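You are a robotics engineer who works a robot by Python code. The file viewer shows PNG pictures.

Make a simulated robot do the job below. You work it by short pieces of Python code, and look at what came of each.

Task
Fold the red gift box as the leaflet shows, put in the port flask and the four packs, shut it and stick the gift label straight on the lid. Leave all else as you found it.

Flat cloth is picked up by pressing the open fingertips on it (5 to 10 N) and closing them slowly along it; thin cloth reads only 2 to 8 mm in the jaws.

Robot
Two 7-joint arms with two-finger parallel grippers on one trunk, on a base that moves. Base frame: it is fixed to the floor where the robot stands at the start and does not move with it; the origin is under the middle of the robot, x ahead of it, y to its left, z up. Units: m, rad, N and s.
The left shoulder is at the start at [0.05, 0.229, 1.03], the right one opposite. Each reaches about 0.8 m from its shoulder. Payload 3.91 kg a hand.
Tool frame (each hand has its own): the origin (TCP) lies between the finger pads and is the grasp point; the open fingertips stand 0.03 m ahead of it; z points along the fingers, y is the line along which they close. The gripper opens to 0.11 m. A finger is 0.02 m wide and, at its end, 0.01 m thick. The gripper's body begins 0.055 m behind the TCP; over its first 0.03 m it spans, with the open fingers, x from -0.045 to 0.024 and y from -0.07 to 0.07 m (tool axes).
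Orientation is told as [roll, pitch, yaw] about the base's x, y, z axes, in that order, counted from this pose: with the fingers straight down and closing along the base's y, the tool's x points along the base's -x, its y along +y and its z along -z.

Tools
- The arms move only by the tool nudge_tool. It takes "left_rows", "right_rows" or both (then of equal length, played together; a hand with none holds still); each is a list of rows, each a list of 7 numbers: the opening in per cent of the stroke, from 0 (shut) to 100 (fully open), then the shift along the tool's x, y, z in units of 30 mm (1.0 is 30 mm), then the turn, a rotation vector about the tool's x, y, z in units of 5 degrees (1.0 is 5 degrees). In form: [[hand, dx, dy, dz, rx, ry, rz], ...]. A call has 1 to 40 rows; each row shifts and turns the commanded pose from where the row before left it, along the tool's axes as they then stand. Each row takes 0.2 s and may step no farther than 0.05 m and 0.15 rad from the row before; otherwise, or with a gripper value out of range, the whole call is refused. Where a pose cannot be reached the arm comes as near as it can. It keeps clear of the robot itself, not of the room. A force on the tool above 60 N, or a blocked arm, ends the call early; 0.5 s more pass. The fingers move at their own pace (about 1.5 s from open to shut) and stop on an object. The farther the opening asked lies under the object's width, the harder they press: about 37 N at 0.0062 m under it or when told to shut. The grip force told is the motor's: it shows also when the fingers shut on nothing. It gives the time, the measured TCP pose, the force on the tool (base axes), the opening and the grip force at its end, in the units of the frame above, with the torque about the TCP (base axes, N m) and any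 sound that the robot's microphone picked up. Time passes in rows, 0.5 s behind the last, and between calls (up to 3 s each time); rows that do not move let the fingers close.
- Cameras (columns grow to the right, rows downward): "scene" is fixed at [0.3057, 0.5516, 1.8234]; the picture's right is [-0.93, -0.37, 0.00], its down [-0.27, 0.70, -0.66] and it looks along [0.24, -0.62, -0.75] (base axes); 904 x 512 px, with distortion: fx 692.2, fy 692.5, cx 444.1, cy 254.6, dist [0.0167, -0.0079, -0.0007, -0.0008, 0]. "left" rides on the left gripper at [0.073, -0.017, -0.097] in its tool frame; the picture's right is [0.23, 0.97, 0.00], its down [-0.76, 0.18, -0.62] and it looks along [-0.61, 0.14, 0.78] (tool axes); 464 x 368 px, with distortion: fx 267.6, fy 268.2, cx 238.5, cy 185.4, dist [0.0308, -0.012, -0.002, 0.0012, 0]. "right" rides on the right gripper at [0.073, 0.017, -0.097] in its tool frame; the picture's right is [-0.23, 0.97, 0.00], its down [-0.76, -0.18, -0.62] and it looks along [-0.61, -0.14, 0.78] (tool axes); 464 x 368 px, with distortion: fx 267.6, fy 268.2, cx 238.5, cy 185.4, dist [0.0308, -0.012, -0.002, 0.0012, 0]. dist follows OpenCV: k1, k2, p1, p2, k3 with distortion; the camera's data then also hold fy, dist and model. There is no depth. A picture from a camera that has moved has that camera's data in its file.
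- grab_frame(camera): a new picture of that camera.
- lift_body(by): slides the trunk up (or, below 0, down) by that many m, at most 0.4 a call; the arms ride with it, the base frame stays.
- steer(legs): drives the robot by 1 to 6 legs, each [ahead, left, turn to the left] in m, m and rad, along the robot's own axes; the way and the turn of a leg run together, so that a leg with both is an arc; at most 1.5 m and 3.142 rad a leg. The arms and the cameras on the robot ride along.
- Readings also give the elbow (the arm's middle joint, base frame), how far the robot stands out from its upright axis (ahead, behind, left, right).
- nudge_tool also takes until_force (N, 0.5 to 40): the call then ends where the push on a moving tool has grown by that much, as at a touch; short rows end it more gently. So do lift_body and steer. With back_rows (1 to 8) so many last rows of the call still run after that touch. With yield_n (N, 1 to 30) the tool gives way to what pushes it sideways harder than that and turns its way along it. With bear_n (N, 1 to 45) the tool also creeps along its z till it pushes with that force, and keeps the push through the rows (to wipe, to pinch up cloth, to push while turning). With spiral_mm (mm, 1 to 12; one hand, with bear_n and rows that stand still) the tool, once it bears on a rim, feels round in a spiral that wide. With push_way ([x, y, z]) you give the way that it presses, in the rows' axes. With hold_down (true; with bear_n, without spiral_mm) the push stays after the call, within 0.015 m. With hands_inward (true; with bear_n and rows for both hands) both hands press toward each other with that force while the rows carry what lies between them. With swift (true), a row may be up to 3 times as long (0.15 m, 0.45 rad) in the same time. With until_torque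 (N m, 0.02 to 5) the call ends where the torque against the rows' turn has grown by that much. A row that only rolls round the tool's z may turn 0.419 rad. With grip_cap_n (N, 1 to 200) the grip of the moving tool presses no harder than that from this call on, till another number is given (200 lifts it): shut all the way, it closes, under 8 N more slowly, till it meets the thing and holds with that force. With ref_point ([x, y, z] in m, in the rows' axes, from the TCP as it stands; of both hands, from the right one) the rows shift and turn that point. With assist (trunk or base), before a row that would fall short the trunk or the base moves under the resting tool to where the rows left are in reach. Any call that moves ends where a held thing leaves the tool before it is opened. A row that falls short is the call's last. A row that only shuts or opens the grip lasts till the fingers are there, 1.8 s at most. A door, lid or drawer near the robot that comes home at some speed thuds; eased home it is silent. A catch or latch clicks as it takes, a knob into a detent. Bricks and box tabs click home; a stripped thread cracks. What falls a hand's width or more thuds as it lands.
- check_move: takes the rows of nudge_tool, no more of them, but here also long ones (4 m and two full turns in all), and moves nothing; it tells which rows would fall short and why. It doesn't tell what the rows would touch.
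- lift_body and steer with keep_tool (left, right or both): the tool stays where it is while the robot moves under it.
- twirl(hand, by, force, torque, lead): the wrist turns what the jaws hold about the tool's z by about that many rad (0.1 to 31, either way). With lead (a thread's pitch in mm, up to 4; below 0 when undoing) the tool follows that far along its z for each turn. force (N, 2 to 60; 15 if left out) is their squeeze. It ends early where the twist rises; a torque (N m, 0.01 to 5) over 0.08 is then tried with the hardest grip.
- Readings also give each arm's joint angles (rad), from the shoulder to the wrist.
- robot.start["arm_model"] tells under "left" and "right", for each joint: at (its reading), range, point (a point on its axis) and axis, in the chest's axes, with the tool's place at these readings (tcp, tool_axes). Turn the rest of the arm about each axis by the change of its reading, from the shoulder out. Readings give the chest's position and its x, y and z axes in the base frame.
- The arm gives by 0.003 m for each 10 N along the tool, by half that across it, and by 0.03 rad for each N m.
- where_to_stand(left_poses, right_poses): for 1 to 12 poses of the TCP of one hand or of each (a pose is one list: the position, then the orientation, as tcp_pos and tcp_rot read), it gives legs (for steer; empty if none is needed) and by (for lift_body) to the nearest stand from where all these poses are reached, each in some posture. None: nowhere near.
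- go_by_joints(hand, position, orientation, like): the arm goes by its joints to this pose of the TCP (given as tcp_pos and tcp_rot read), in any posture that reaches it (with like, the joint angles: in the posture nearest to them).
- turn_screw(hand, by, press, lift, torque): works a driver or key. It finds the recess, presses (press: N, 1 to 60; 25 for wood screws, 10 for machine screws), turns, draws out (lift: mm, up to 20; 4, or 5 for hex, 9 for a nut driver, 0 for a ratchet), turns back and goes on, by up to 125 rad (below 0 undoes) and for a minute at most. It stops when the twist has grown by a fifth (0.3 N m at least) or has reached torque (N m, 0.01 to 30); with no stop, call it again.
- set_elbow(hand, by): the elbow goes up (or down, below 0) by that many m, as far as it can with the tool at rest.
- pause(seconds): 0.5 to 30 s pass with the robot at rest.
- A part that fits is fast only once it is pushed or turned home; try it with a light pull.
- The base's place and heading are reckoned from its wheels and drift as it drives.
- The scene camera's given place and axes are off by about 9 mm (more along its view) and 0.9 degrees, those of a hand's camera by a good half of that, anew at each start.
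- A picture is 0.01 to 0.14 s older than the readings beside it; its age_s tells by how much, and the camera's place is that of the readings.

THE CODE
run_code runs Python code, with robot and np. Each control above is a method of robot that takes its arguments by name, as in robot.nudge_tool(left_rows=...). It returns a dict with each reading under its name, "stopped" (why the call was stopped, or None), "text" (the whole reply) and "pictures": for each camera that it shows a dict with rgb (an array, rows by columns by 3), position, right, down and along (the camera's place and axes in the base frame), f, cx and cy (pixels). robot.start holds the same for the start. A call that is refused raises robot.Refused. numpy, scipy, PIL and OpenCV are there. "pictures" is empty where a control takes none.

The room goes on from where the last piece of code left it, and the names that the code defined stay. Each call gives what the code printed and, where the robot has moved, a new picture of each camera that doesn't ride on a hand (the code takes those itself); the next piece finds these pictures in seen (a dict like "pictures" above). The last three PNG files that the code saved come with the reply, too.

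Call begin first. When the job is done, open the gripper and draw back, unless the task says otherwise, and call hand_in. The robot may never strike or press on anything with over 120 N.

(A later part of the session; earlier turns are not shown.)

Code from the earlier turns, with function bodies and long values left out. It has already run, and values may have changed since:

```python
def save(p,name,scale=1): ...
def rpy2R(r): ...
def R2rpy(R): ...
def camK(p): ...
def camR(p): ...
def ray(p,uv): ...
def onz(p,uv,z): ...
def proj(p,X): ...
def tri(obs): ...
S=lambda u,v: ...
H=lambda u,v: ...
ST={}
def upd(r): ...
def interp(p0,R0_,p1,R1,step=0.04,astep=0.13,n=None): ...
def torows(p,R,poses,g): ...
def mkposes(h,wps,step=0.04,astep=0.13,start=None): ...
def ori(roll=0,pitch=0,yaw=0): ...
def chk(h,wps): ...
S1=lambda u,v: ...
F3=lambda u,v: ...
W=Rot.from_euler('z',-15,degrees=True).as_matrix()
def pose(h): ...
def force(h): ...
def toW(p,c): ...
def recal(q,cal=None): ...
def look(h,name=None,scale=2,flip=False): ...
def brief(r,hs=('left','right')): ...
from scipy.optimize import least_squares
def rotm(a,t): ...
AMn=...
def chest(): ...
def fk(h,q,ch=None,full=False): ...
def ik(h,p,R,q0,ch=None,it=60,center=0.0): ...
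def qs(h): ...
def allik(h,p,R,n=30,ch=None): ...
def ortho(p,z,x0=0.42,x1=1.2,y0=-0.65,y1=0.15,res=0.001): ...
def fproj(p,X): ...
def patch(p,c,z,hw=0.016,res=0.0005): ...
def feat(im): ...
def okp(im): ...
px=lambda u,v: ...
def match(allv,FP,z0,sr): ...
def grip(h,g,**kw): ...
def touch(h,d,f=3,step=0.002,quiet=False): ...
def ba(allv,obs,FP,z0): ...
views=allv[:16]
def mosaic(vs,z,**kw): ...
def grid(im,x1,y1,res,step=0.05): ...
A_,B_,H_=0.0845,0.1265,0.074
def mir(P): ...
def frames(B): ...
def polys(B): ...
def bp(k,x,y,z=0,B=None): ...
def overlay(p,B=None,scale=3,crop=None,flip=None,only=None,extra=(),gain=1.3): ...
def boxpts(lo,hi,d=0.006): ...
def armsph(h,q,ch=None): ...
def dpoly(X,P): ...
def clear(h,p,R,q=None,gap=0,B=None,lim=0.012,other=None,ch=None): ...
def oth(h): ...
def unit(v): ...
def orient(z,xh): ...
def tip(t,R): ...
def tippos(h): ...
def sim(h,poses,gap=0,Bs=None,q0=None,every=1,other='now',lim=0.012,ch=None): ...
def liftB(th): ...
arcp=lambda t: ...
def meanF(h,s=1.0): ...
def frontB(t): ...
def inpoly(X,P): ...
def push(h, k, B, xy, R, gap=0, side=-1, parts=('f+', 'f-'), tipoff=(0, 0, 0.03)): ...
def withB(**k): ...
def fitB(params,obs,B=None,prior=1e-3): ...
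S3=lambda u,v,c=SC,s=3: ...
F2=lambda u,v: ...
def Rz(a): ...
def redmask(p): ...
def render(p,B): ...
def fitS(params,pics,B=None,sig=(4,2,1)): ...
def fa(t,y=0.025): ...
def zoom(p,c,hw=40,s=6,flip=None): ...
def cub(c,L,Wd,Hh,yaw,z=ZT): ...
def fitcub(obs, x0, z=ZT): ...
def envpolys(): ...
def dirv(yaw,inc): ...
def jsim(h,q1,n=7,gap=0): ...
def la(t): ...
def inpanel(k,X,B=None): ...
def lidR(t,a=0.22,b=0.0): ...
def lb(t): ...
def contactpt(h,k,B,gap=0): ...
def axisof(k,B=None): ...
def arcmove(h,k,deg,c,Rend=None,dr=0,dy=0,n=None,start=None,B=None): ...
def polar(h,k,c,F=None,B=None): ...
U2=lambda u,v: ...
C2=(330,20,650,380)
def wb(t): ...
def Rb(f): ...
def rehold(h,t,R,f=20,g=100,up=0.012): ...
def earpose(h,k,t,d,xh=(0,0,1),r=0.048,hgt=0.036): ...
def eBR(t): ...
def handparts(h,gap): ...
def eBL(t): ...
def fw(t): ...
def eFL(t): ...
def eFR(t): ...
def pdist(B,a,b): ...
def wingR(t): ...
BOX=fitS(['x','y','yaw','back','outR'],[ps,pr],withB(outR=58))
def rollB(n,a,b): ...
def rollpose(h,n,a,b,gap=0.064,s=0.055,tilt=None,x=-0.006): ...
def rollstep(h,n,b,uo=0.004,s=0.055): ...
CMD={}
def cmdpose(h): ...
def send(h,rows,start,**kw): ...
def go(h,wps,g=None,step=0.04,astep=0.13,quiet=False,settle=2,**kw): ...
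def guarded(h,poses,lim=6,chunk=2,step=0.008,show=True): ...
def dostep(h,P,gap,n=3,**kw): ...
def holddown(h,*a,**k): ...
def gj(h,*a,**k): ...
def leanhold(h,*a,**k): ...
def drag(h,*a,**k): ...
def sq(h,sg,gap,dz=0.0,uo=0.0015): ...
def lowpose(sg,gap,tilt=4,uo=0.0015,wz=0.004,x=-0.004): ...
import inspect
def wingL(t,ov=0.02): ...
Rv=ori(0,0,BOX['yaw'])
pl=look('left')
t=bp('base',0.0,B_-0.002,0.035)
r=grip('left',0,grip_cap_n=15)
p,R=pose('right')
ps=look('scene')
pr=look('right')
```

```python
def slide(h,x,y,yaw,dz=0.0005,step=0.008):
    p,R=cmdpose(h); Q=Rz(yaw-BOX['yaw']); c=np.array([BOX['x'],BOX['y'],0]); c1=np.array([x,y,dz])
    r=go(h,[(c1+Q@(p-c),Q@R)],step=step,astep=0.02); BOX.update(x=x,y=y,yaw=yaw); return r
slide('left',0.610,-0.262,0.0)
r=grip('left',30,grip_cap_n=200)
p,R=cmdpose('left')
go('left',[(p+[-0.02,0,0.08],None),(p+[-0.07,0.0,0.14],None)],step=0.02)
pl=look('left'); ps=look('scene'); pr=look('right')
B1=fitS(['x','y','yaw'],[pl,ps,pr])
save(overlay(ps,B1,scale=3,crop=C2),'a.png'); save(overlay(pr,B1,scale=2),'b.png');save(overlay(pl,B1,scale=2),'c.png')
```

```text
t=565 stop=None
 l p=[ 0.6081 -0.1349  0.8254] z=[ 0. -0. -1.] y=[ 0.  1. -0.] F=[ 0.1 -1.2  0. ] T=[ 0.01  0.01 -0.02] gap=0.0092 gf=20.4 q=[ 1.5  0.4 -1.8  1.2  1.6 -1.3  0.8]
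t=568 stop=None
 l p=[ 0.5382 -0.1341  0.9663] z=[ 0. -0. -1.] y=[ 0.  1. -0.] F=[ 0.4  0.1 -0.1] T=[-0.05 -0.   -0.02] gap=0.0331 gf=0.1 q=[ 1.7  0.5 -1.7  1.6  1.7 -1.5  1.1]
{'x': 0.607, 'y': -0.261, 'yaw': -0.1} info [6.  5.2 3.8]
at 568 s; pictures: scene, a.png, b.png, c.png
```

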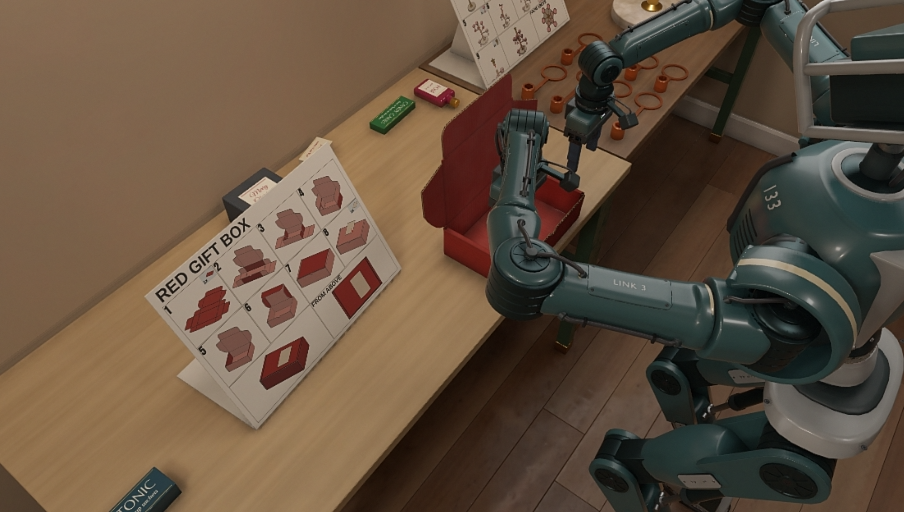

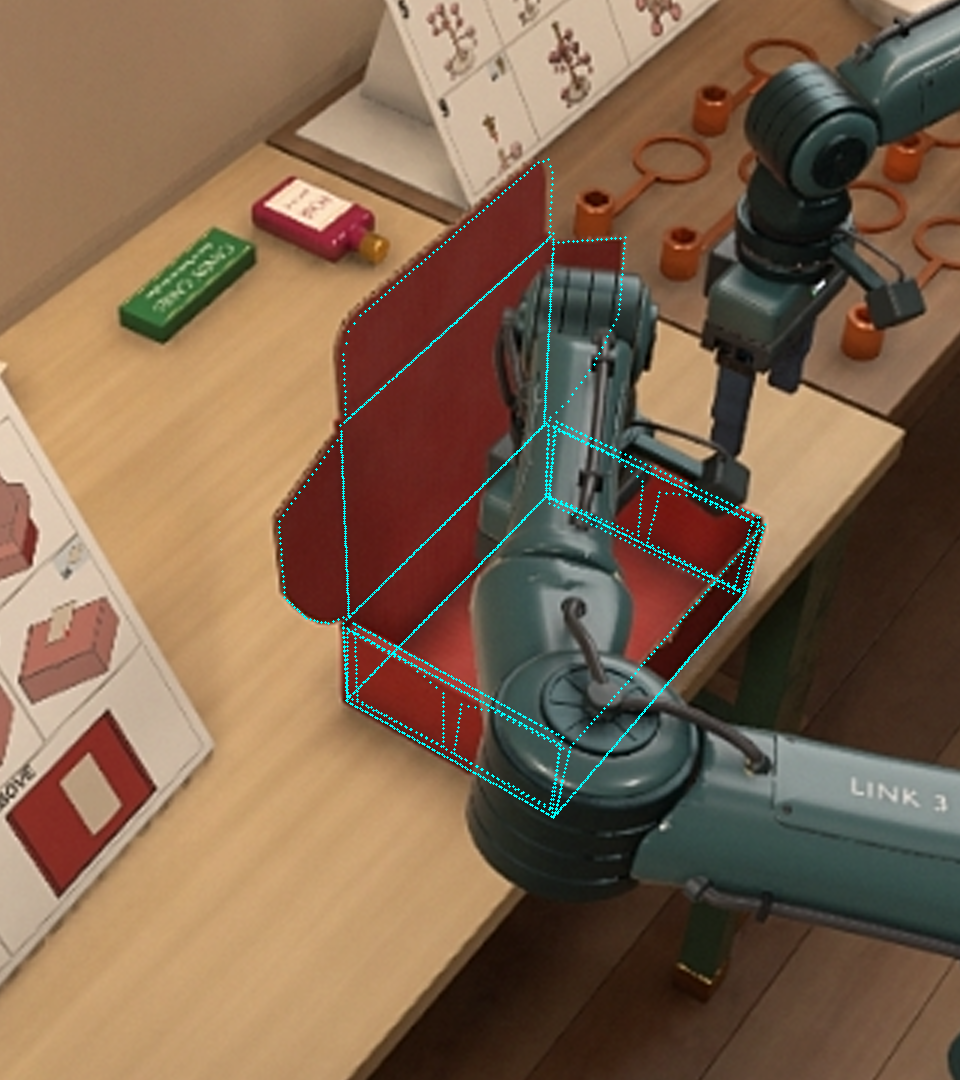

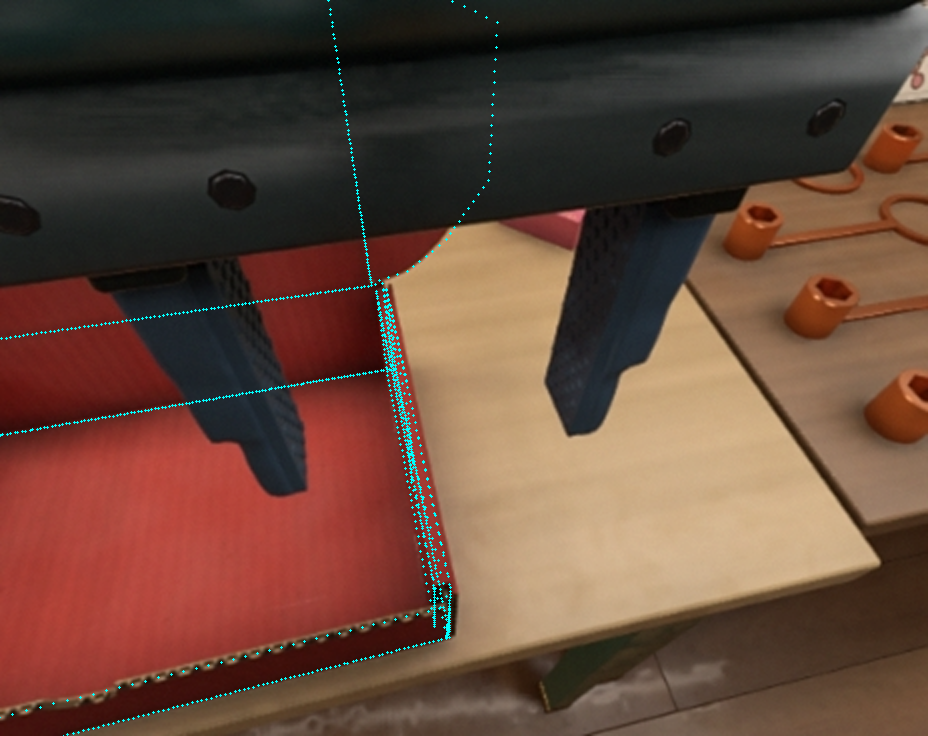

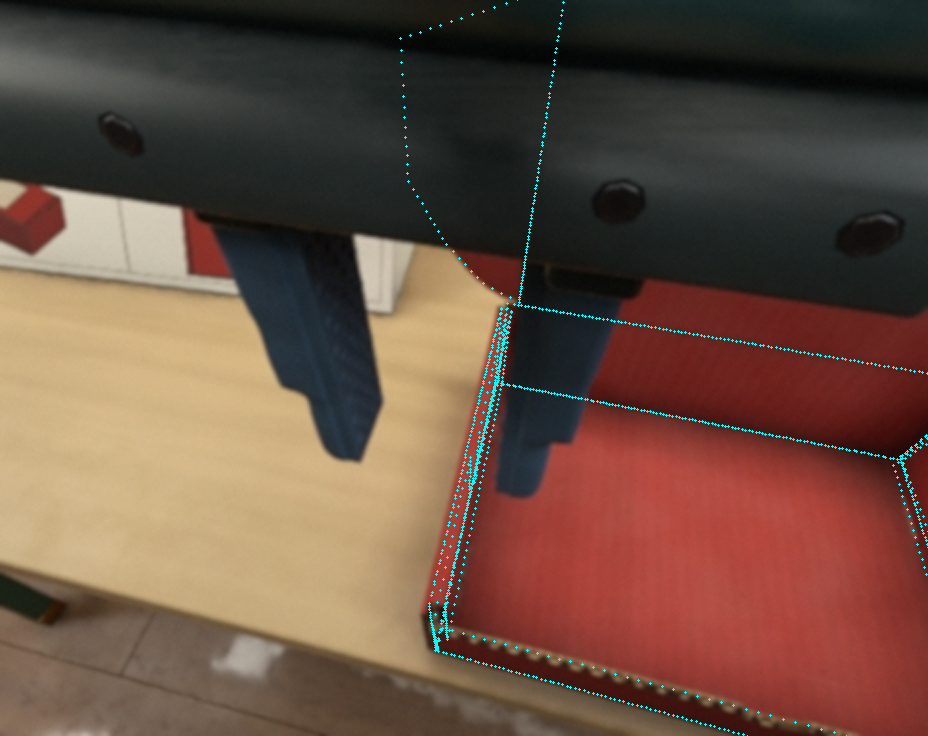

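```python
BOX.update(B1)
r=upd(robot.pause(seconds=0.5)); print(r['text'])
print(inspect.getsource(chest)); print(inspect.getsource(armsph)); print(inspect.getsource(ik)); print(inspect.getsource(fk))
def P6(p,R): return [float(x) for x in np.r_[W@np.array(p,float),R2rpy(W@R)]]
for nm,h,p,R in [('flask v','right',(1.03,-0.555,0.79),ori(0,0,0)),('flask 30','right',(1.03,-0.555,0.79),ori(0,-30,0)),('green v','right',(1.062,-0.4165,0.79),ori(0,0,90)),('cream','right',(1.0975,-0.181,0.79),ori(0,0,105))]:
    print(nm,robot.where_to_stand(**{h+'_poses':[P6(p,R)]})['text'])
```

```text
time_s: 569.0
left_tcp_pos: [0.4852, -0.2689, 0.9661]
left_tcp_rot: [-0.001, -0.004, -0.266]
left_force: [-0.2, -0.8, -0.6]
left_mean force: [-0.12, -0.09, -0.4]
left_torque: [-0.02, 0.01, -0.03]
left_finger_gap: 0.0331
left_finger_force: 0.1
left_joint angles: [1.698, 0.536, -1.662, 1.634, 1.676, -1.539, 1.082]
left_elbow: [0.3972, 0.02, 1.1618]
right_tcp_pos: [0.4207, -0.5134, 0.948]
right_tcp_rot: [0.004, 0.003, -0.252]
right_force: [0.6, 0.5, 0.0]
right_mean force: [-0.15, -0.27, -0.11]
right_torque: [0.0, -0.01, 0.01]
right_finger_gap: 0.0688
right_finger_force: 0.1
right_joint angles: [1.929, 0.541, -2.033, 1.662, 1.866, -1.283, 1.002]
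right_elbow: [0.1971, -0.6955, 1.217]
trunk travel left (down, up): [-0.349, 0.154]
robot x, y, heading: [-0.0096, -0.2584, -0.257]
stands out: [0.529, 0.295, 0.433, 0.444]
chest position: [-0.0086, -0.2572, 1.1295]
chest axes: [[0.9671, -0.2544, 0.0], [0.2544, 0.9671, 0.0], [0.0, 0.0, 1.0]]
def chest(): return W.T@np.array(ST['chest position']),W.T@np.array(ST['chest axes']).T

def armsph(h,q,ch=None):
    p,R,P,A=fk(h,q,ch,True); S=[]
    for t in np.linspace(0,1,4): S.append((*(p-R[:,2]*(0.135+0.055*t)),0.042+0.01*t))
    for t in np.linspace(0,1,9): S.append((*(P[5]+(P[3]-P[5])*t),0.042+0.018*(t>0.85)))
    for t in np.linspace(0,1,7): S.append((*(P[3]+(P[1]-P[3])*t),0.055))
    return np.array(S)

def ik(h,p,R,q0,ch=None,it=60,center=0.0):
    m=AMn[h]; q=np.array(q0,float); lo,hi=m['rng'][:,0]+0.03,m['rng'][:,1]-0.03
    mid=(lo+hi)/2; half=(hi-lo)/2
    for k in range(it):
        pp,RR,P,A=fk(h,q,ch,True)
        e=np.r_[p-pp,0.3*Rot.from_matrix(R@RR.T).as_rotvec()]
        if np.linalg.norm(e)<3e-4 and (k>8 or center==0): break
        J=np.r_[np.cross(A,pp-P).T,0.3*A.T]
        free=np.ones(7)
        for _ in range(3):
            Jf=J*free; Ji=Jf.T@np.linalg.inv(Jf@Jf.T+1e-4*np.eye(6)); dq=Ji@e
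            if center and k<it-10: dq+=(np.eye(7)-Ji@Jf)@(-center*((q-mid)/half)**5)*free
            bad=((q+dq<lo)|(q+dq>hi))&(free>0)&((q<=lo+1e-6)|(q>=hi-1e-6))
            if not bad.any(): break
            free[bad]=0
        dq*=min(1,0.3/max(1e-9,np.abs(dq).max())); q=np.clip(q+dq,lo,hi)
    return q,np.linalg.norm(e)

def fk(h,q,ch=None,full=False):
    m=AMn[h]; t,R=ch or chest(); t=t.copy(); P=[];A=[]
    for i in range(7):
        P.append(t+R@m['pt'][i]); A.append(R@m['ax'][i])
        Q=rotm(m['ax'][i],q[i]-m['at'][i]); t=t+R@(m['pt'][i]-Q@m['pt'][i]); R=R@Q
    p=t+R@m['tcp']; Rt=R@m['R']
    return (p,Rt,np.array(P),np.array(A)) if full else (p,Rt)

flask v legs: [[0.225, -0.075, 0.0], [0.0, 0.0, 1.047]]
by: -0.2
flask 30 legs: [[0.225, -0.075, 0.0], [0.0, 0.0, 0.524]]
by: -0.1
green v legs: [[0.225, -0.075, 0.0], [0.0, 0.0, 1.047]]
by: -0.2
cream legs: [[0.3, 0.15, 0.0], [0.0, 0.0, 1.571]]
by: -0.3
at 569 s; pictures: scene
```

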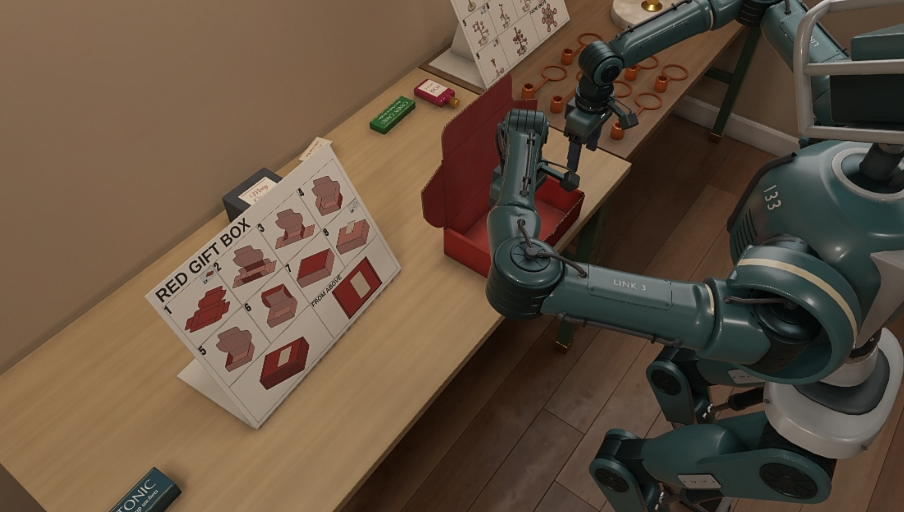

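```python
ps=look('scene')
im=np.clip(ps['rgb'].astype(float)*1.8,0,255).astype(np.uint8)[200:512,480:904]
save(im,'a.png',3)
for k in robot.start:
    if k not in('pictures','arm_model','text'): print(k,robot.start[k])
print(robot.start['text'][:3000])
sp=toW(robot.start['pictures']['scene'],'scene'); save(np.clip(sp['rgb'].astype(float)*1.5,0,255).astype(np.uint8),'b.png',2)
```

```text
stopped None
time_s 0.0
left_tcp_pos [0.4809, 0.0092, 1.0484]
left_tcp_rot [0.001, 0.001, -0.001]
left_force [0.1, 0.0, 0.4]
left_torque [0.05, -0.03, 0.0]
left_finger_gap 0.1102
left_finger_force 0.0
left_joint angles [1.838, 0.127, -1.267, 1.196, -1.433, 1.977, -2.004]
left_elbow [0.3478, 0.2495, 1.1195]
right_tcp_pos [0.3424, -0.3383, 1.0227]
right_tcp_rot [0.0, 0.001, 0.0]
right_force [-0.3, 1.1, 0.5]
right_torque [0.03, 0.0, 0.0]
right_finger_gap 0.1097
right_finger_force 0.1
right_joint angles [-0.079, 2.124, 0.4, 2.011, 2.196, -1.581, 0.579]
right_elbow [0.0824, -0.4915, 1.2]
trunk travel left (down, up) [-0.25, 0.253]
robot x, y, heading [0.0048, -0.0004, -0.002]
stands out [0.526, 0.295, 0.319, 0.563]
chest position [0.0009, 0.0009, 1.0289]
chest axes [[1.0, 0.0, 0.0], [0.0, 1.0, 0.0], [0.0, 0.0, 1.0]]
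time_s: 0.0
left_tcp_pos: [0.4809, 0.0092, 1.0484]
left_tcp_rot: [0.001, 0.001, -0.001]
left_force: [0.1, 0.0, 0.4]
left_torque: [0.05, -0.03, 0.0]
left_finger_gap: 0.1102
left_finger_force: 0.0
left_joint angles: [1.838, 0.127, -1.267, 1.196, -1.433, 1.977, -2.004]
left_elbow: [0.3478, 0.2495, 1.1195]
right_tcp_pos: [0.3424, -0.3383, 1.0227]
right_tcp_rot: [0.0, 0.001, 0.0]
right_force: [-0.3, 1.1, 0.5]
right_torque: [0.03, 0.0, 0.0]
right_finger_gap: 0.1097
right_finger_force: 0.1
right_joint angles: [-0.079, 2.124, 0.4, 2.011, 2.196, -1.581, 0.579]
right_elbow: [0.0824, -0.4915, 1.2]
trunk travel left (down, up): [-0.25, 0.253]
robot x, y, heading: [0.0048, -0.0004, -0.002]
stands out: [0.526, 0.295, 0.319, 0.563]
chest position: [0.0009, 0.0009, 1.0289]
chest axes: [[1.0, 0.0, 0.0], [0.0, 1.0, 0.0], [0.0, 0.0, 1.0]]
at 569 s; pictures: a.png, b.png
```

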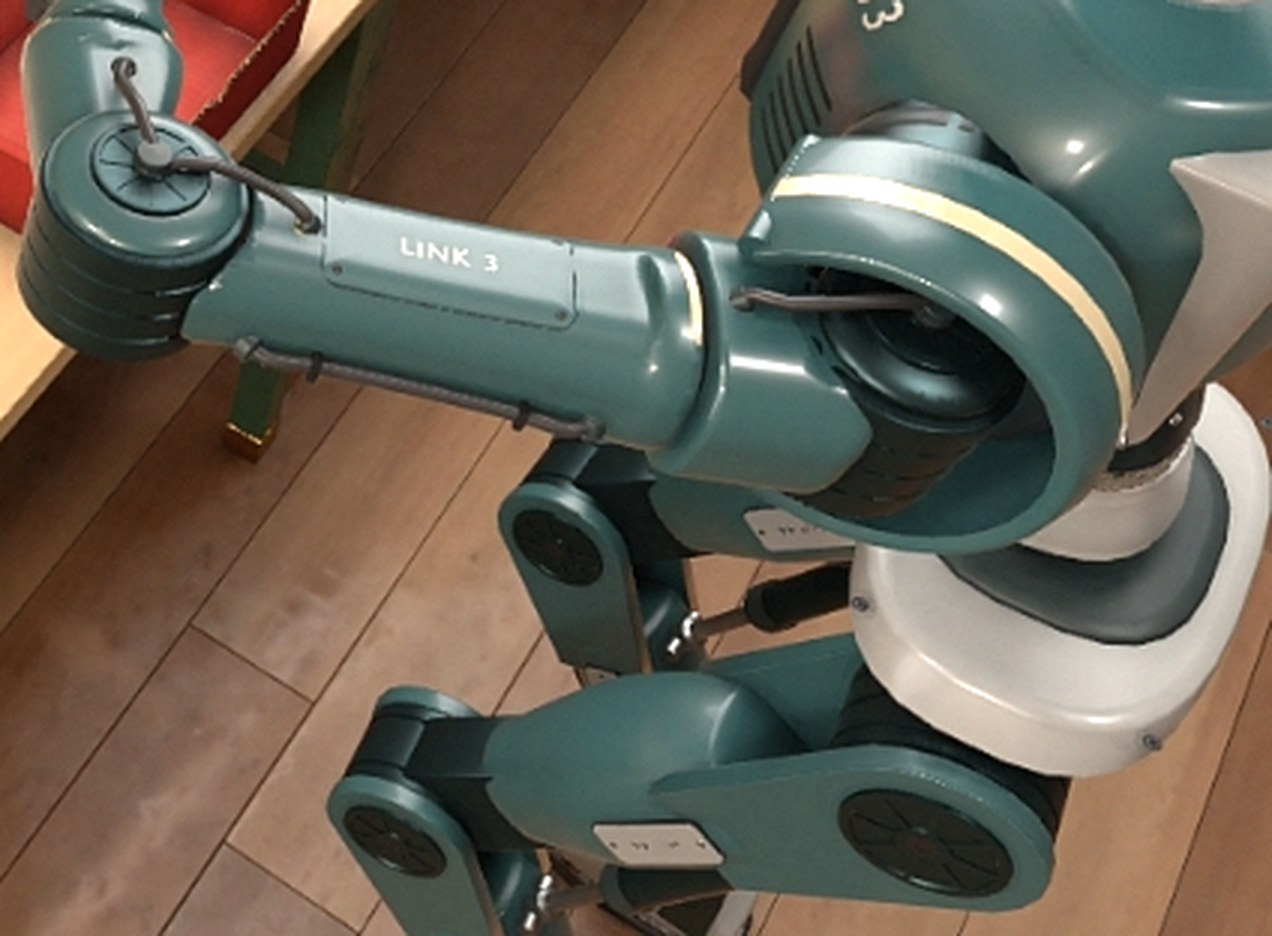

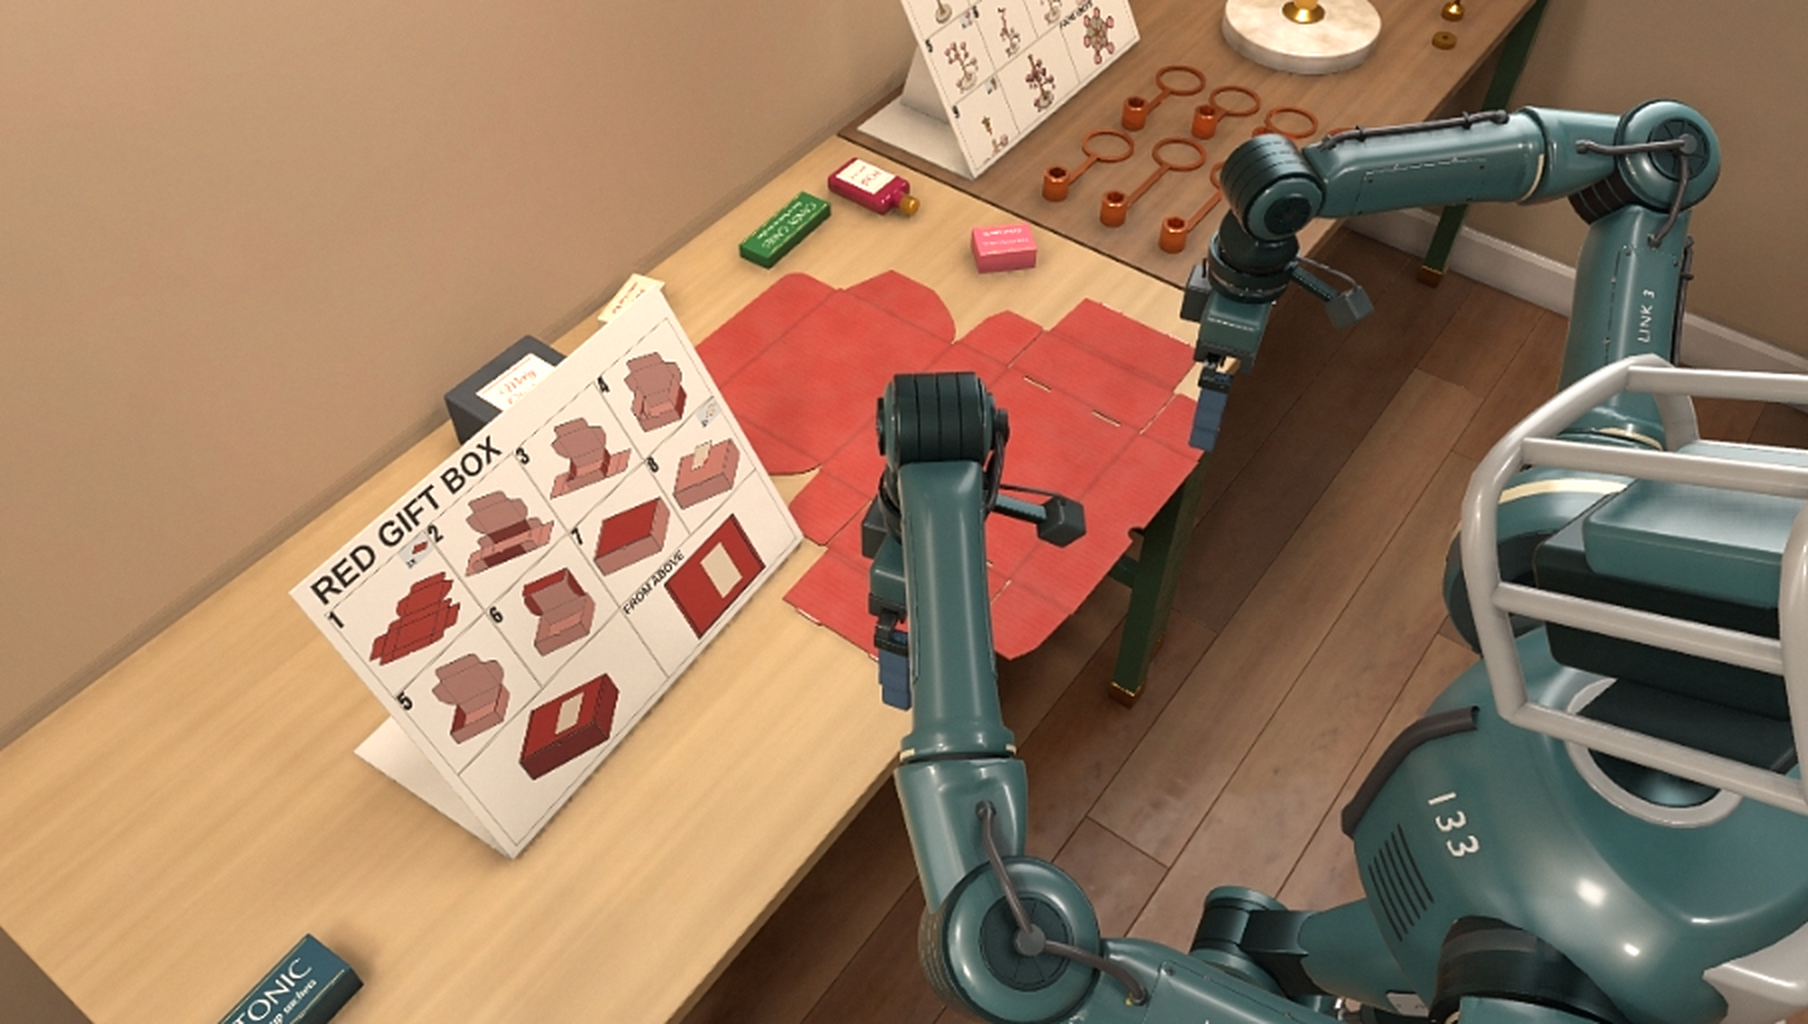

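```python
C4=(480,200,904,512)
c,Rc=chest(); print(c)
def res(x): return np.r_[fproj(ps,[c[0]+x[0],c[1]+x[2]+0.04,x[1]])[0]-S3(397,843,C4),fproj(ps,[c[0]+x[0],c[1]-x[2]+0.04,x[1]])[0]-S3(562,542,C4)]
s=least_squares(res,[0.25,0.4,0.12]); print('knee x,z,a',s.x,s.fun)
for z in (0.5,0.6,0.7): print('hip',z,onz(ps,S3(925,843,C4),z)-[c[0],c[1],0])
print('leg foot',onz(ps,S3(255,462,C4),0),onz(ps,S3(222,445,C4),0),onz(ps,S3(278,428,C4),0))
print('far leg foot',onz(ps,(715,141),0))
print(AMn['right']['pt'],AMn['right']['tcp'],AMn['right']['rng'])
P=fk('right',qs('right'),full=True)[2]; print(np.round(P,3),np.linalg.norm(P[3]-P[1]),np.linalg.norm(P[5]-P[3]),np.linalg.norm(pose('right')[0]-P[5]))
for i,v in enumerate(views): print(i,v['cam'],np.round(v['position'],2),np.round(camR(v)[2],2))
```

```text
[ 0.0583 -0.2507  1.1295]
knee x,z,a [0.1517 0.4346 0.1454] [-1.8127 -1.0857  2.0035  1.2038]
hip 0.5 [-0.1361  0.0085  0.5   ]
hip 0.6 [-0.1198  0.0731  0.6   ]
hip 0.7 [-0.1035  0.1376  0.7   ]
leg foot [ 0.5349 -0.5572  0.    ] [ 0.5732 -0.5548  0.    ] [ 0.5366 -0.6084 -0.    ]
far leg foot [ 0.5557 -1.8147  0.    ]
[[ 0.05   -0.1646  0.    ]
 [ 0.05   -0.229   0.    ]
 [ 0.0538 -0.3081  0.0488]
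 [ 0.0817 -0.4885  0.1678]
 [ 0.1708 -0.4496  0.1805]
 [ 0.3416 -0.338   0.1827]
 [ 0.3416 -0.338   0.1277]] [ 0.3416 -0.338  -0.0073] [[-1.1519  2.9671]
 [-0.4014  2.5656]
 [-2.5656  2.5656]
 [ 0.0349  2.5133]
 [-2.8623  2.8623]
 [-2.0071  2.0071]
 [-3.002   3.002 ]]
[[ 0.109 -0.415  1.13 ]
 [ 0.109 -0.479  1.13 ]
 [ 0.184 -0.527  1.157]
 [ 0.371 -0.622  1.217]
 [ 0.437 -0.553  1.196]
 [ 0.54  -0.387  1.138]
 [ 0.54  -0.387  1.083]] 0.31065154245803034 0.30070017119390635 0.19030023590794892
0 right [ 0.51 -0.38  1.17] [ 0.52 -0.15 -0.84]
1 right [ 0.51 -0.38  1.17] [ 0.52 -0.14 -0.84]
2 right [ 0.51 -0.38  1.17] [ 0.52 -0.15 -0.84]
3 right [ 0.49 -0.47  1.03] [ 0.25  0.39 -0.89]
4 right [ 0.46 -0.51  1.15] [ 0.6  -0.15 -0.78]
5 left [ 0.53 -0.19  1.18] [ 0.45  0.14 -0.88]
6 left [ 0.49 -0.17  1.05] [ 0.52 -0.14 -0.84]
7 left [ 0.55 -0.21  1.03] [ 0.61  0.39 -0.69]
8 left [ 0.49 -0.04  1.03] [ 0.24 -0.39 -0.89]
9 left [ 0.47 -0.02  1.15] [ 0.6   0.14 -0.79]
10 right [ 0.52 -0.26  1.19] [ 0.47 -0.14 -0.87]
11 right [ 0.48 -0.32  1.06] [ 0.53  0.14 -0.83]
12 right [ 0.54 -0.3   1.02] [ 0.53 -0.5  -0.69]
13 right [ 0.68 -0.3   1.09] [ 0.69 -0.05 -0.72]
14 right [ 0.71 -0.33  1.09] [ 0.77  0.36 -0.52]
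15 right [ 0.46 -0.5   1.15] [ 0.6  -0.15 -0.79]
at 569 s; pictures: none, as the robot has not moved
```

```python
go('left',[((0.46,0.0,1.0),None),((0.36,0.14,1.05),None)],g=100,quiet=True)
go('right',[((0.48,-0.50,1.02),None),((0.42,-0.62,1.12),ori(0,0,-30))],g=100,quiet=True)
brief(upd(robot.pause(seconds=0.5)))
def chW(x,y,z,hd): return (np.array([x,y,z]),Rz(hd))
def base():
    x,y,h=ST['robot x, y, heading']; p=W.T@np.array([x,y,0]); return p[0],p[1],np.degrees(h)+15
def drive(x,y,hd,order='tm',**kw):
    for o in order:
        bx,by,bh=base()
        if o=='t':
            if abs(hd-bh)<0.5: continue
            leg=[0,0,float(np.radians(hd-bh))]
        else:
            d=Rz(-bh)@np.array([x-bx,y-by,0])
            if np.linalg.norm(d)<0.004: continue
            leg=[float(d[0]),float(d[1]),0]
        CMD.clear(); r=upd(robot.steer(legs=[leg],**kw)); print(np.round(base(),3),r['stopped'],[l for l in r['text'].split('\n') if 'heard' in l or 'bump' in l or 'crawl' in l])
        if r['stopped']: break
    return r
print(base())
ch=chW(0.32,-0.35,1.13,45)
for nm,p,R in [('flask',(1.04,-0.555,0.795),ori(0,-10,0)),('green',(1.062,-0.4165,0.793),ori(0,0,90)),('green2',(1.062,-0.4165,0.793),ori(0,0,-90)),('cream',(1.0975,-0.181,0.80),ori(0,-20,15)),('pink',(0.822,-0.542,0.795),ori(0,0,45))]:
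    print(nm)
    for o in allik('right',p,R,ch=ch,n=20)[:4]: print('  ',np.round(o[0],2),np.round(o[1],2),np.round(o[2],2),clear('right',np.array(p),R,o[1],0.09,ch=ch))
```

```text
t=574 stop=None
 l p=[0.3598 0.1433 1.0466] z=[ 0.  0. -1.] y=[0. 1. 0.] F=[-0.1  0.7 -0.2] T=[ 0.    0.   -0.02] gap=0.1097 gf=0.0 q=[ 1.9  1.6 -1.5  2.2  1.8 -1.9  0.6]
 r p=[ 0.4207 -0.6178  1.1119] z=[-0.01 -0.   -1.  ] y=[ 0.5   0.87 -0.  ] F=[-0.2 -0.3  0.3] T=[-0.01  0.03 -0.01] gap=0.1099 gf=0.0 q=[ 2.5  1.3 -2.   1.9  2.  -1.9  1.2]
(np.float64(0.05760595332211631), np.float64(-0.2520798963460794), np.float64(0.27498466513784336))
flask
   0.65 [ 1.18  0.28  1.66  1.25 -1.08 -1.35 -0.8 ] [ 0.78 -0.36  1.02] {'f+:table': 4, 'f-:table': 4, 'arm:lid': -3, 'arm:tuck': -28, 'arm:dR': 2}
   0.58 [1.09 0.27 1.56 1.25 2.17 1.43 2.39] [ 0.77 -0.37  1.  ] {'f+:table': 4, 'f-:table': 4, 'arm:lid': -20, 'arm:tuck': -25, 'arm:dR': -15}
   0.42 [ 1.1   1.5  -1.57  1.25 -1.55  0.97 -2.58] [ 0.76 -0.67  1.11] {'f+:table': 4, 'f-:table': 4}
   0.42 [ 0.47  1.49 -0.87  1.25 -1.62  1.02 -2.58] [ 0.76 -0.67  1.1 ] {'f+:table': 4, 'f-:table': 4}
green
   0.79 [ 1.3   1.09 -1.69  0.89 -1.44  1.22  2.15] [ 0.81 -0.55  1.08] {'f+:table': 3, 'f-:table': 3}
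   0.5 [1.5  0.27 2.07 0.89 1.31 1.16 1.23] [ 0.8  -0.34  1.1 ] {'f+:table': 3, 'f-:table': 3, 'arm:tuck': -4}
   0.48 [ 1.51  0.28  2.08  0.89 -1.85 -1.15 -1.91] [ 0.8  -0.34  1.1 ] {'f+:table': 3, 'f-:table': 3, 'arm:tuck': -3}
   0.36 [ 0.68  0.8  -0.16  0.9   0.71 -1.65 -1.16] [ 0.78 -0.53  0.97] {'f+:table': 3, 'f-:table': 3}
green2
   0.75 [ 1.21  1.09 -1.52  0.9   1.61 -1.26  2.15] [ 0.81 -0.56  1.07] {'f+:table': 3, 'f-:table': 3}
   0.75 [ 1.21  1.09 -1.51  0.89 -1.54  1.26 -0.99] [ 0.81 -0.56  1.07] {'f+:table': 3, 'f-:table': 3}
   0.48 [ 0.77  0.95 -0.55  0.89 -2.1   1.53 -1.06] [ 0.79 -0.55  1.01] {'f+:table': 3, 'f-:table': 3}
   0.45 [ 0.74  0.92 -0.47  0.9   0.97 -1.56  2.07] [ 0.79 -0.54  1.  ] {'f+:table': 3, 'f-:table': 3}
cream
   0.34 [ 1.4   0.45 -2.05  0.38 -1.28  0.91 -2.65] [ 0.8  -0.36  1.07] {'f+:table': 8, 'f+:sugar': 2, 'f-:table': 8, 'f-:sugar': 2, 'arm:tuck': -12}
   0.34 [ 1.26  0.1   1.32  0.38 -1.22 -1.04  0.05] [ 0.76 -0.31  1.04] {'f+:table': 8, 'f+:sugar': 2, 'f-:table': 8, 'f-:sugar': 2, 'arm:lid': 5, 'arm:tuck': -40}
   0.34 [ 1.31  0.47 -1.6   0.38  1.45 -0.99  0.5 ] [ 0.8  -0.37  1.06] {'f+:table': 8, 'f+:sugar': 2, 'f-:table': 8, 'f-:sugar': 2, 'arm:tuck': -15}
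   0.34 [ 1.42  0.44 -2.17  0.37  1.99 -0.89  0.48] [ 0.8  -0.36  1.07] {'f+:table': 8, 'f+:sugar': 2, 'f-:table': 8, 'f-:sugar': 2, 'arm:tuck': -12}
pink
   0.41 [-0.4   2.15 -0.75  2.08  1.73 -0.3   0.26] [ 0.76 -0.61  1.27] {'f+:table': 5, 'f-:table': 5}
   0.24 [-0.65  2.33 -0.7   2.08 -0.56  0.08  2.68] [ 0.78 -0.55  1.28] {'f+:table': 5, 'f-:table': 5}
   0.22 [-0.93  0.94  0.73  2.08  1.11 -1.5   0.05] [ 0.61 -0.75  1.02] {'f+:table': 5, 'f-:table': 5}
   0.18 [-0.72  2.38 -0.7   2.08  0.38  0.08  1.78] [ 0.78 -0.53  1.28] {'f+:table': 5, 'f-:table': 5}
at 574 s; pictures: scene
```

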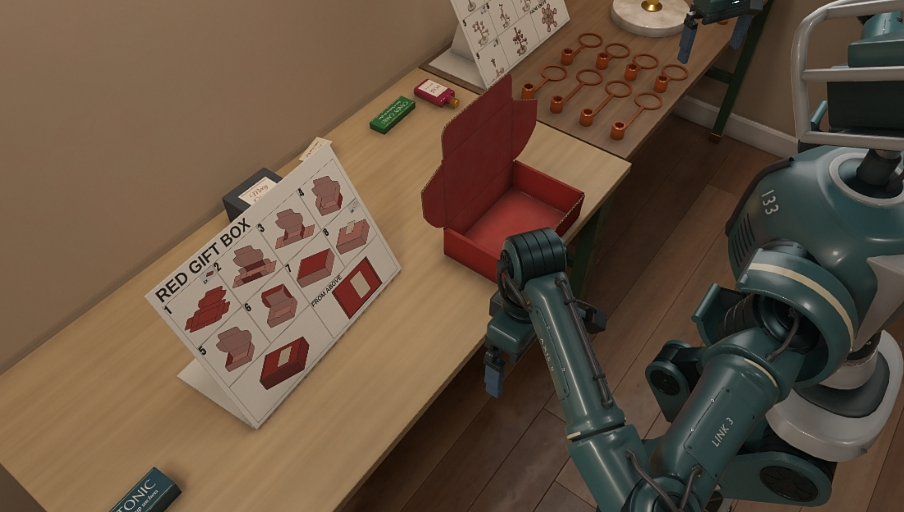

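```python
go('right',[((0.27,-0.78,1.13),ori(0,0,-45))])
drive(0.058,-0.252,45,'t')
drive(0.22,-0.34,45,'m')
brief(upd(robot.pause(seconds=0.5)))
pr=look('right','c.png',2,True)
```

```text
t=575 stop=None
 r p=[ 0.3766 -0.6656  1.1188] z=[-0.  0. -1.] y=[0.57 0.82 0.  ] F=[-0.3 -0.3 -0.8] T=[-0.01  0.02 -0.03] gap=0.1099 gf=0.1 q=[ 3.   1.4 -2.4  1.9  1.9 -2.   1.1]
   right hand out of reach, approached as far as the arm can: row 2 (row 2: joint 1, 6 at its end (1 is at the shoulder); short by 0.009 m and 0.017 rad)
[ 0.058 -0.249 45.596] None []
[ 0.219 -0.341 45.94 ] None []
t=581 stop=None
 l p=[0.1495 0.1499 1.0478] z=[-0.  0. -1.] y=[-0.71  0.7   0.  ] F=[ 0.2  0.1 -0.4] T=[-0.   -0.02 -0.01] gap=0.1097 gf=0.1 q=[ 1.9  1.6 -1.5  2.2  1.8 -1.9  0.6]
 r p=[ 0.738  -0.4043  1.1181] z=[-0.01 -0.   -1.  ] y=[-0.19  0.98  0.  ] F=[ 0.5 -0.6  0.2] T=[ 0.   -0.04 -0.01] gap=0.1099 gf=0.0 q=[ 3.   1.4 -2.4  1.9  1.9 -2.   1.1]
at 581 s; pictures: scene, c.png
```

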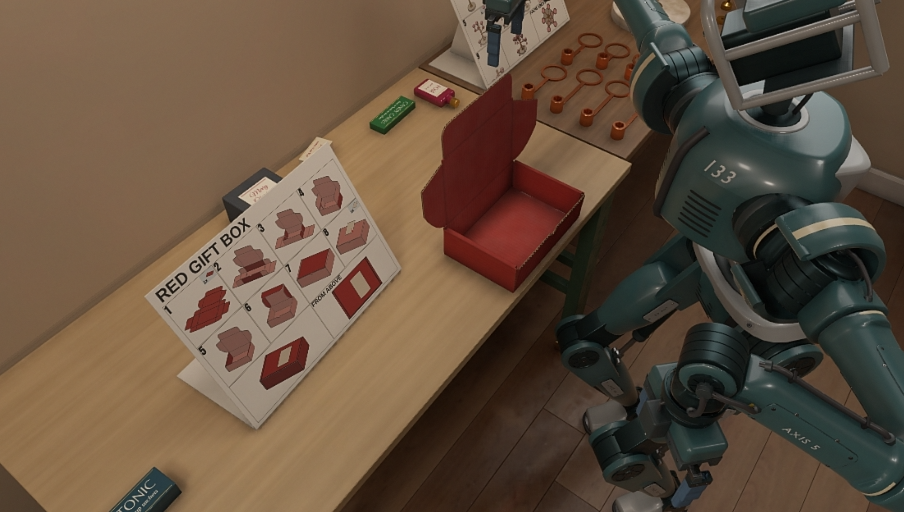

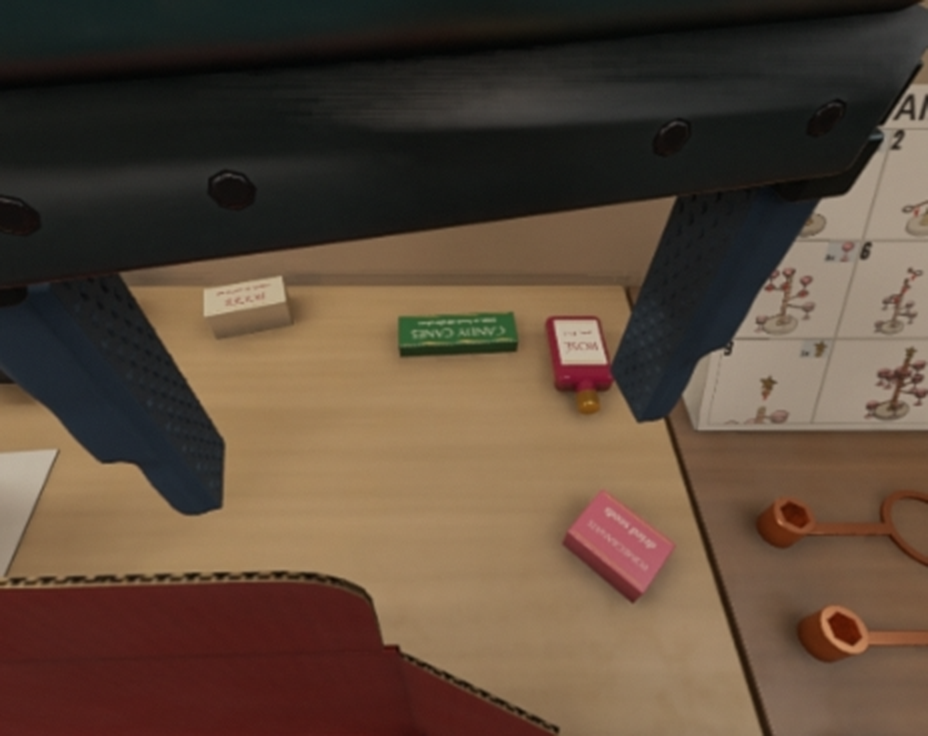

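```python
def ok(r):
    assert not r['stopped'] and 'out of reach' not in r['text'], r['text'][-400:]
    return r
wps=[((0.80,-0.48,1.10),ori(0,-5,0)),((0.88,-0.50,1.00),ori(0,-10,0))]
sim('right',mkposes('right',wps),gap=0.11,lim=0.03); chk('right',wps)
ok(go('right',wps))
drive(0.32,-0.35,45.9,'m',keep_tool='right')
brief(upd(robot.pause(seconds=0.5)))
pr=look('right','c.png',3,True)
```

```text
0 [ 0.759 -0.43   1.112] ERR 0.024 j1 0.03 {}
1 [ 0.779 -0.455  1.106] ERR 0.036 j1 0.03 {}
2 [ 0.8  -0.48  1.1 ] ERR 0.045 j1 0.03 {}
3 [ 0.82  -0.485  1.075] ERR 0.032 j1 0.03 {}
4 [ 0.84 -0.49  1.05]  j6 0.05 {}
5 [ 0.86  -0.495  1.025]  j6 0.17 {}
6 [ 0.88 -0.5   1.  ]  j6 0.29 {}
7 right hand would fall short: row 1, 2, 3 (row 1: joint 1, 6 at its end (1 is at the shoulder); short by 0.031 m and 0.07 rad; another posture of the arm reaches the last pose; with assist the robot looks for a place from which the rows are in reach)
t=582 stop=None
 r p=[ 0.7415 -0.4046  1.117 ] z=[-0.01  0.   -1.  ] y=[-0.18  0.98  0.  ] F=[0.1 0.1 0.6] T=[-0.02  0.03  0.  ] gap=0.1099 gf=0.1 q=[ 3.   1.4 -2.4  1.9  1.9 -2.   1.1]
   right hand out of reach, approached as far as the arm can: row 1 (row 1: joint 1, 6 at its end (1 is at the shoulder); short by 0.03 m and 0.07 rad)
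Traceback (most recent call last):
  File "code121", line 7, in <module>
    ok(go('right',wps))
    ~~^^^^^^^^^^^^^^^^^
  File "code121", line 3, in ok
    assert not r['stopped'] and 'out of reach' not in r['text'], r['text'][-400:]
           ^^^^^^^^^^^^^^^^^^^^^^^^^^^^^^^^^^^^^^^^^^^^^^^^^^^^
AssertionError: w 1 (row 1: joint 1, 6 at its end (1 is at the shoulder); short by 0.03 m and 0.07 rad)
right joints allow a turn about the tool's z of: [1.745, -4.014]
trunk travel left (down, up): [-0.34, 0.163]
robot x, y, heading: [0.1239, -0.3862, 0.54]
stands out: [0.371, 0.295, 0.6, 0.597]
chest position: [0.1231, -0.3866, 1.1205]
chest axes: [[0.8583, 0.5131, 0.0], [-0.5131, 0.8583, 0.0], [0.0, 0.0, 1.0]]
at 581 s; pictures: scene
```

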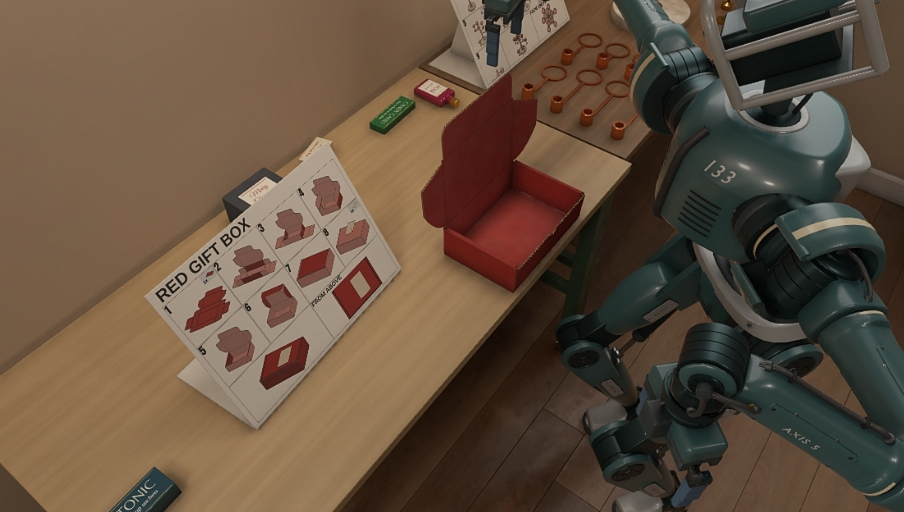

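```python
wps=[((0.83,-0.40,1.12),ori(0,-25,8)),((0.88,-0.46,1.05),ori(0,-20,0)),((0.88,-0.50,0.98),ori(0,-10,0))]
q=sim('right',mkposes('right',wps),gap=0.11,lim=0.03); print(q); chk('right',wps)
```

```text
0 [ 0.764 -0.403  1.118]  j6 0.03 {}
1 [ 0.786 -0.402  1.118]  j6 0.04 {}
2 [ 0.808 -0.401  1.119]  j6 0.09 {}
3 [ 0.83 -0.4   1.12]  j6 0.16 {}
4 [ 0.847 -0.42   1.097]  j6 0.18 {}
5 [ 0.863 -0.44   1.073]  j6 0.22 {}
6 [ 0.88 -0.46  1.05]  j6 0.27 {}
7 [ 0.88  -0.473  1.027]  j6 0.30 {}
8 [ 0.88  -0.487  1.003]  j6 0.34 {}
9 [ 0.88 -0.5   0.98]  j6 0.37 {}
[ 1.8706  1.7085 -1.6843  1.7     1.4295 -1.6345  0.7772]
10 every row is in reach
at 581 s; pictures: scene
```

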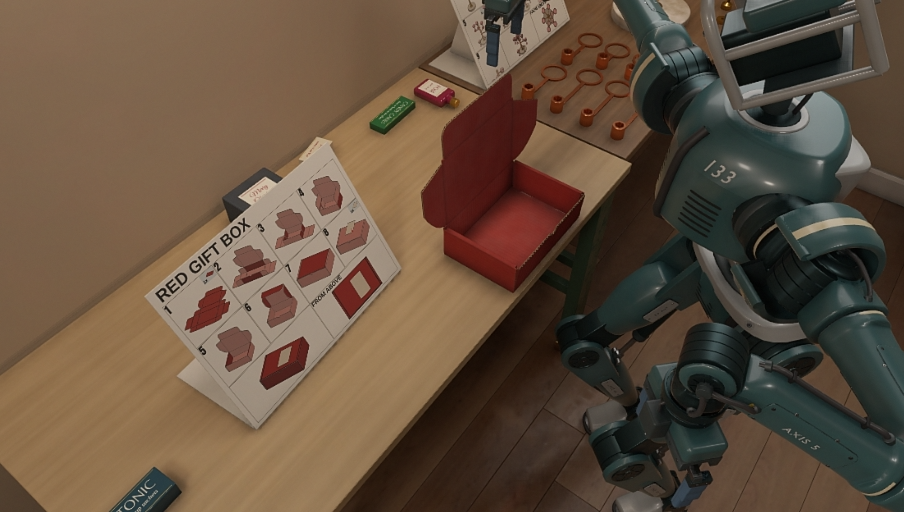

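```python
f0=onz(pr,F2(693,430),0.76); f1=onz(pr,F2(925,432),0.76); print(f0,f1, onz(ps,(488,89),0.76),onz(ps,(569,20),0.76))
LEAF3=np.array([f0,f0+[0,-0.42,0],f0+[0.135,-0.42,0.27],f0+[0.135,0,0.27]])
_envB=envpolys
def envpolys():
    E=_envB(); E['leafN']=LEAF3; return E
ok(go('right',wps))
drive(0.32,-0.35,45.9,'m')
brief(upd(robot.pause(seconds=0.5)))
pr=look('right','c.png',3,True)
```

```text
[ 0.9322 -0.6593  0.76  ] [ 0.924  -0.8878  0.76  ] [ 0.9364 -0.6549  0.76  ] [ 0.9344 -1.0711  0.76  ]
t=584 stop=None
 r p=[ 0.8807 -0.5016  0.9787] z=[ 0.18  0.   -0.98] y=[-0.  1.  0.] F=[-0.4 -0.9  0.3] T=[-0.03  0.02 -0.02] gap=0.1099 gf=0.0 q=[ 2.4  1.7 -2.1  1.7  1.4 -1.7  0.8]
[ 0.284 -0.348 46.054] stopped in leg 1: the robot was blocked (the scanner: something stands in the base's way); the commanded pose is now the measured one []
t=588 stop=None
 l p=[0.2111 0.1435 1.0466] z=[-0.  0. -1.] y=[-0.71  0.7   0.  ] F=[ 0.   0.  -0.8] T=[0.02 0.01 0.02] gap=0.1097 gf=0.1 q=[ 1.9  1.6 -1.5  2.2  1.8 -1.9  0.6]
 r p=[ 0.9437 -0.5067  0.98  ] z=[ 0.18  0.   -0.98] y=[-0.  1.  0.] F=[ 0.1 -0.1 -0.4] T=[-0.    0.01  0.02] gap=0.1099 gf=0.0 q=[ 2.4  1.7 -2.1  1.7  1.4 -1.7  0.8]
   stops so far: 1
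at 588 s; pictures: scene, c.png
```

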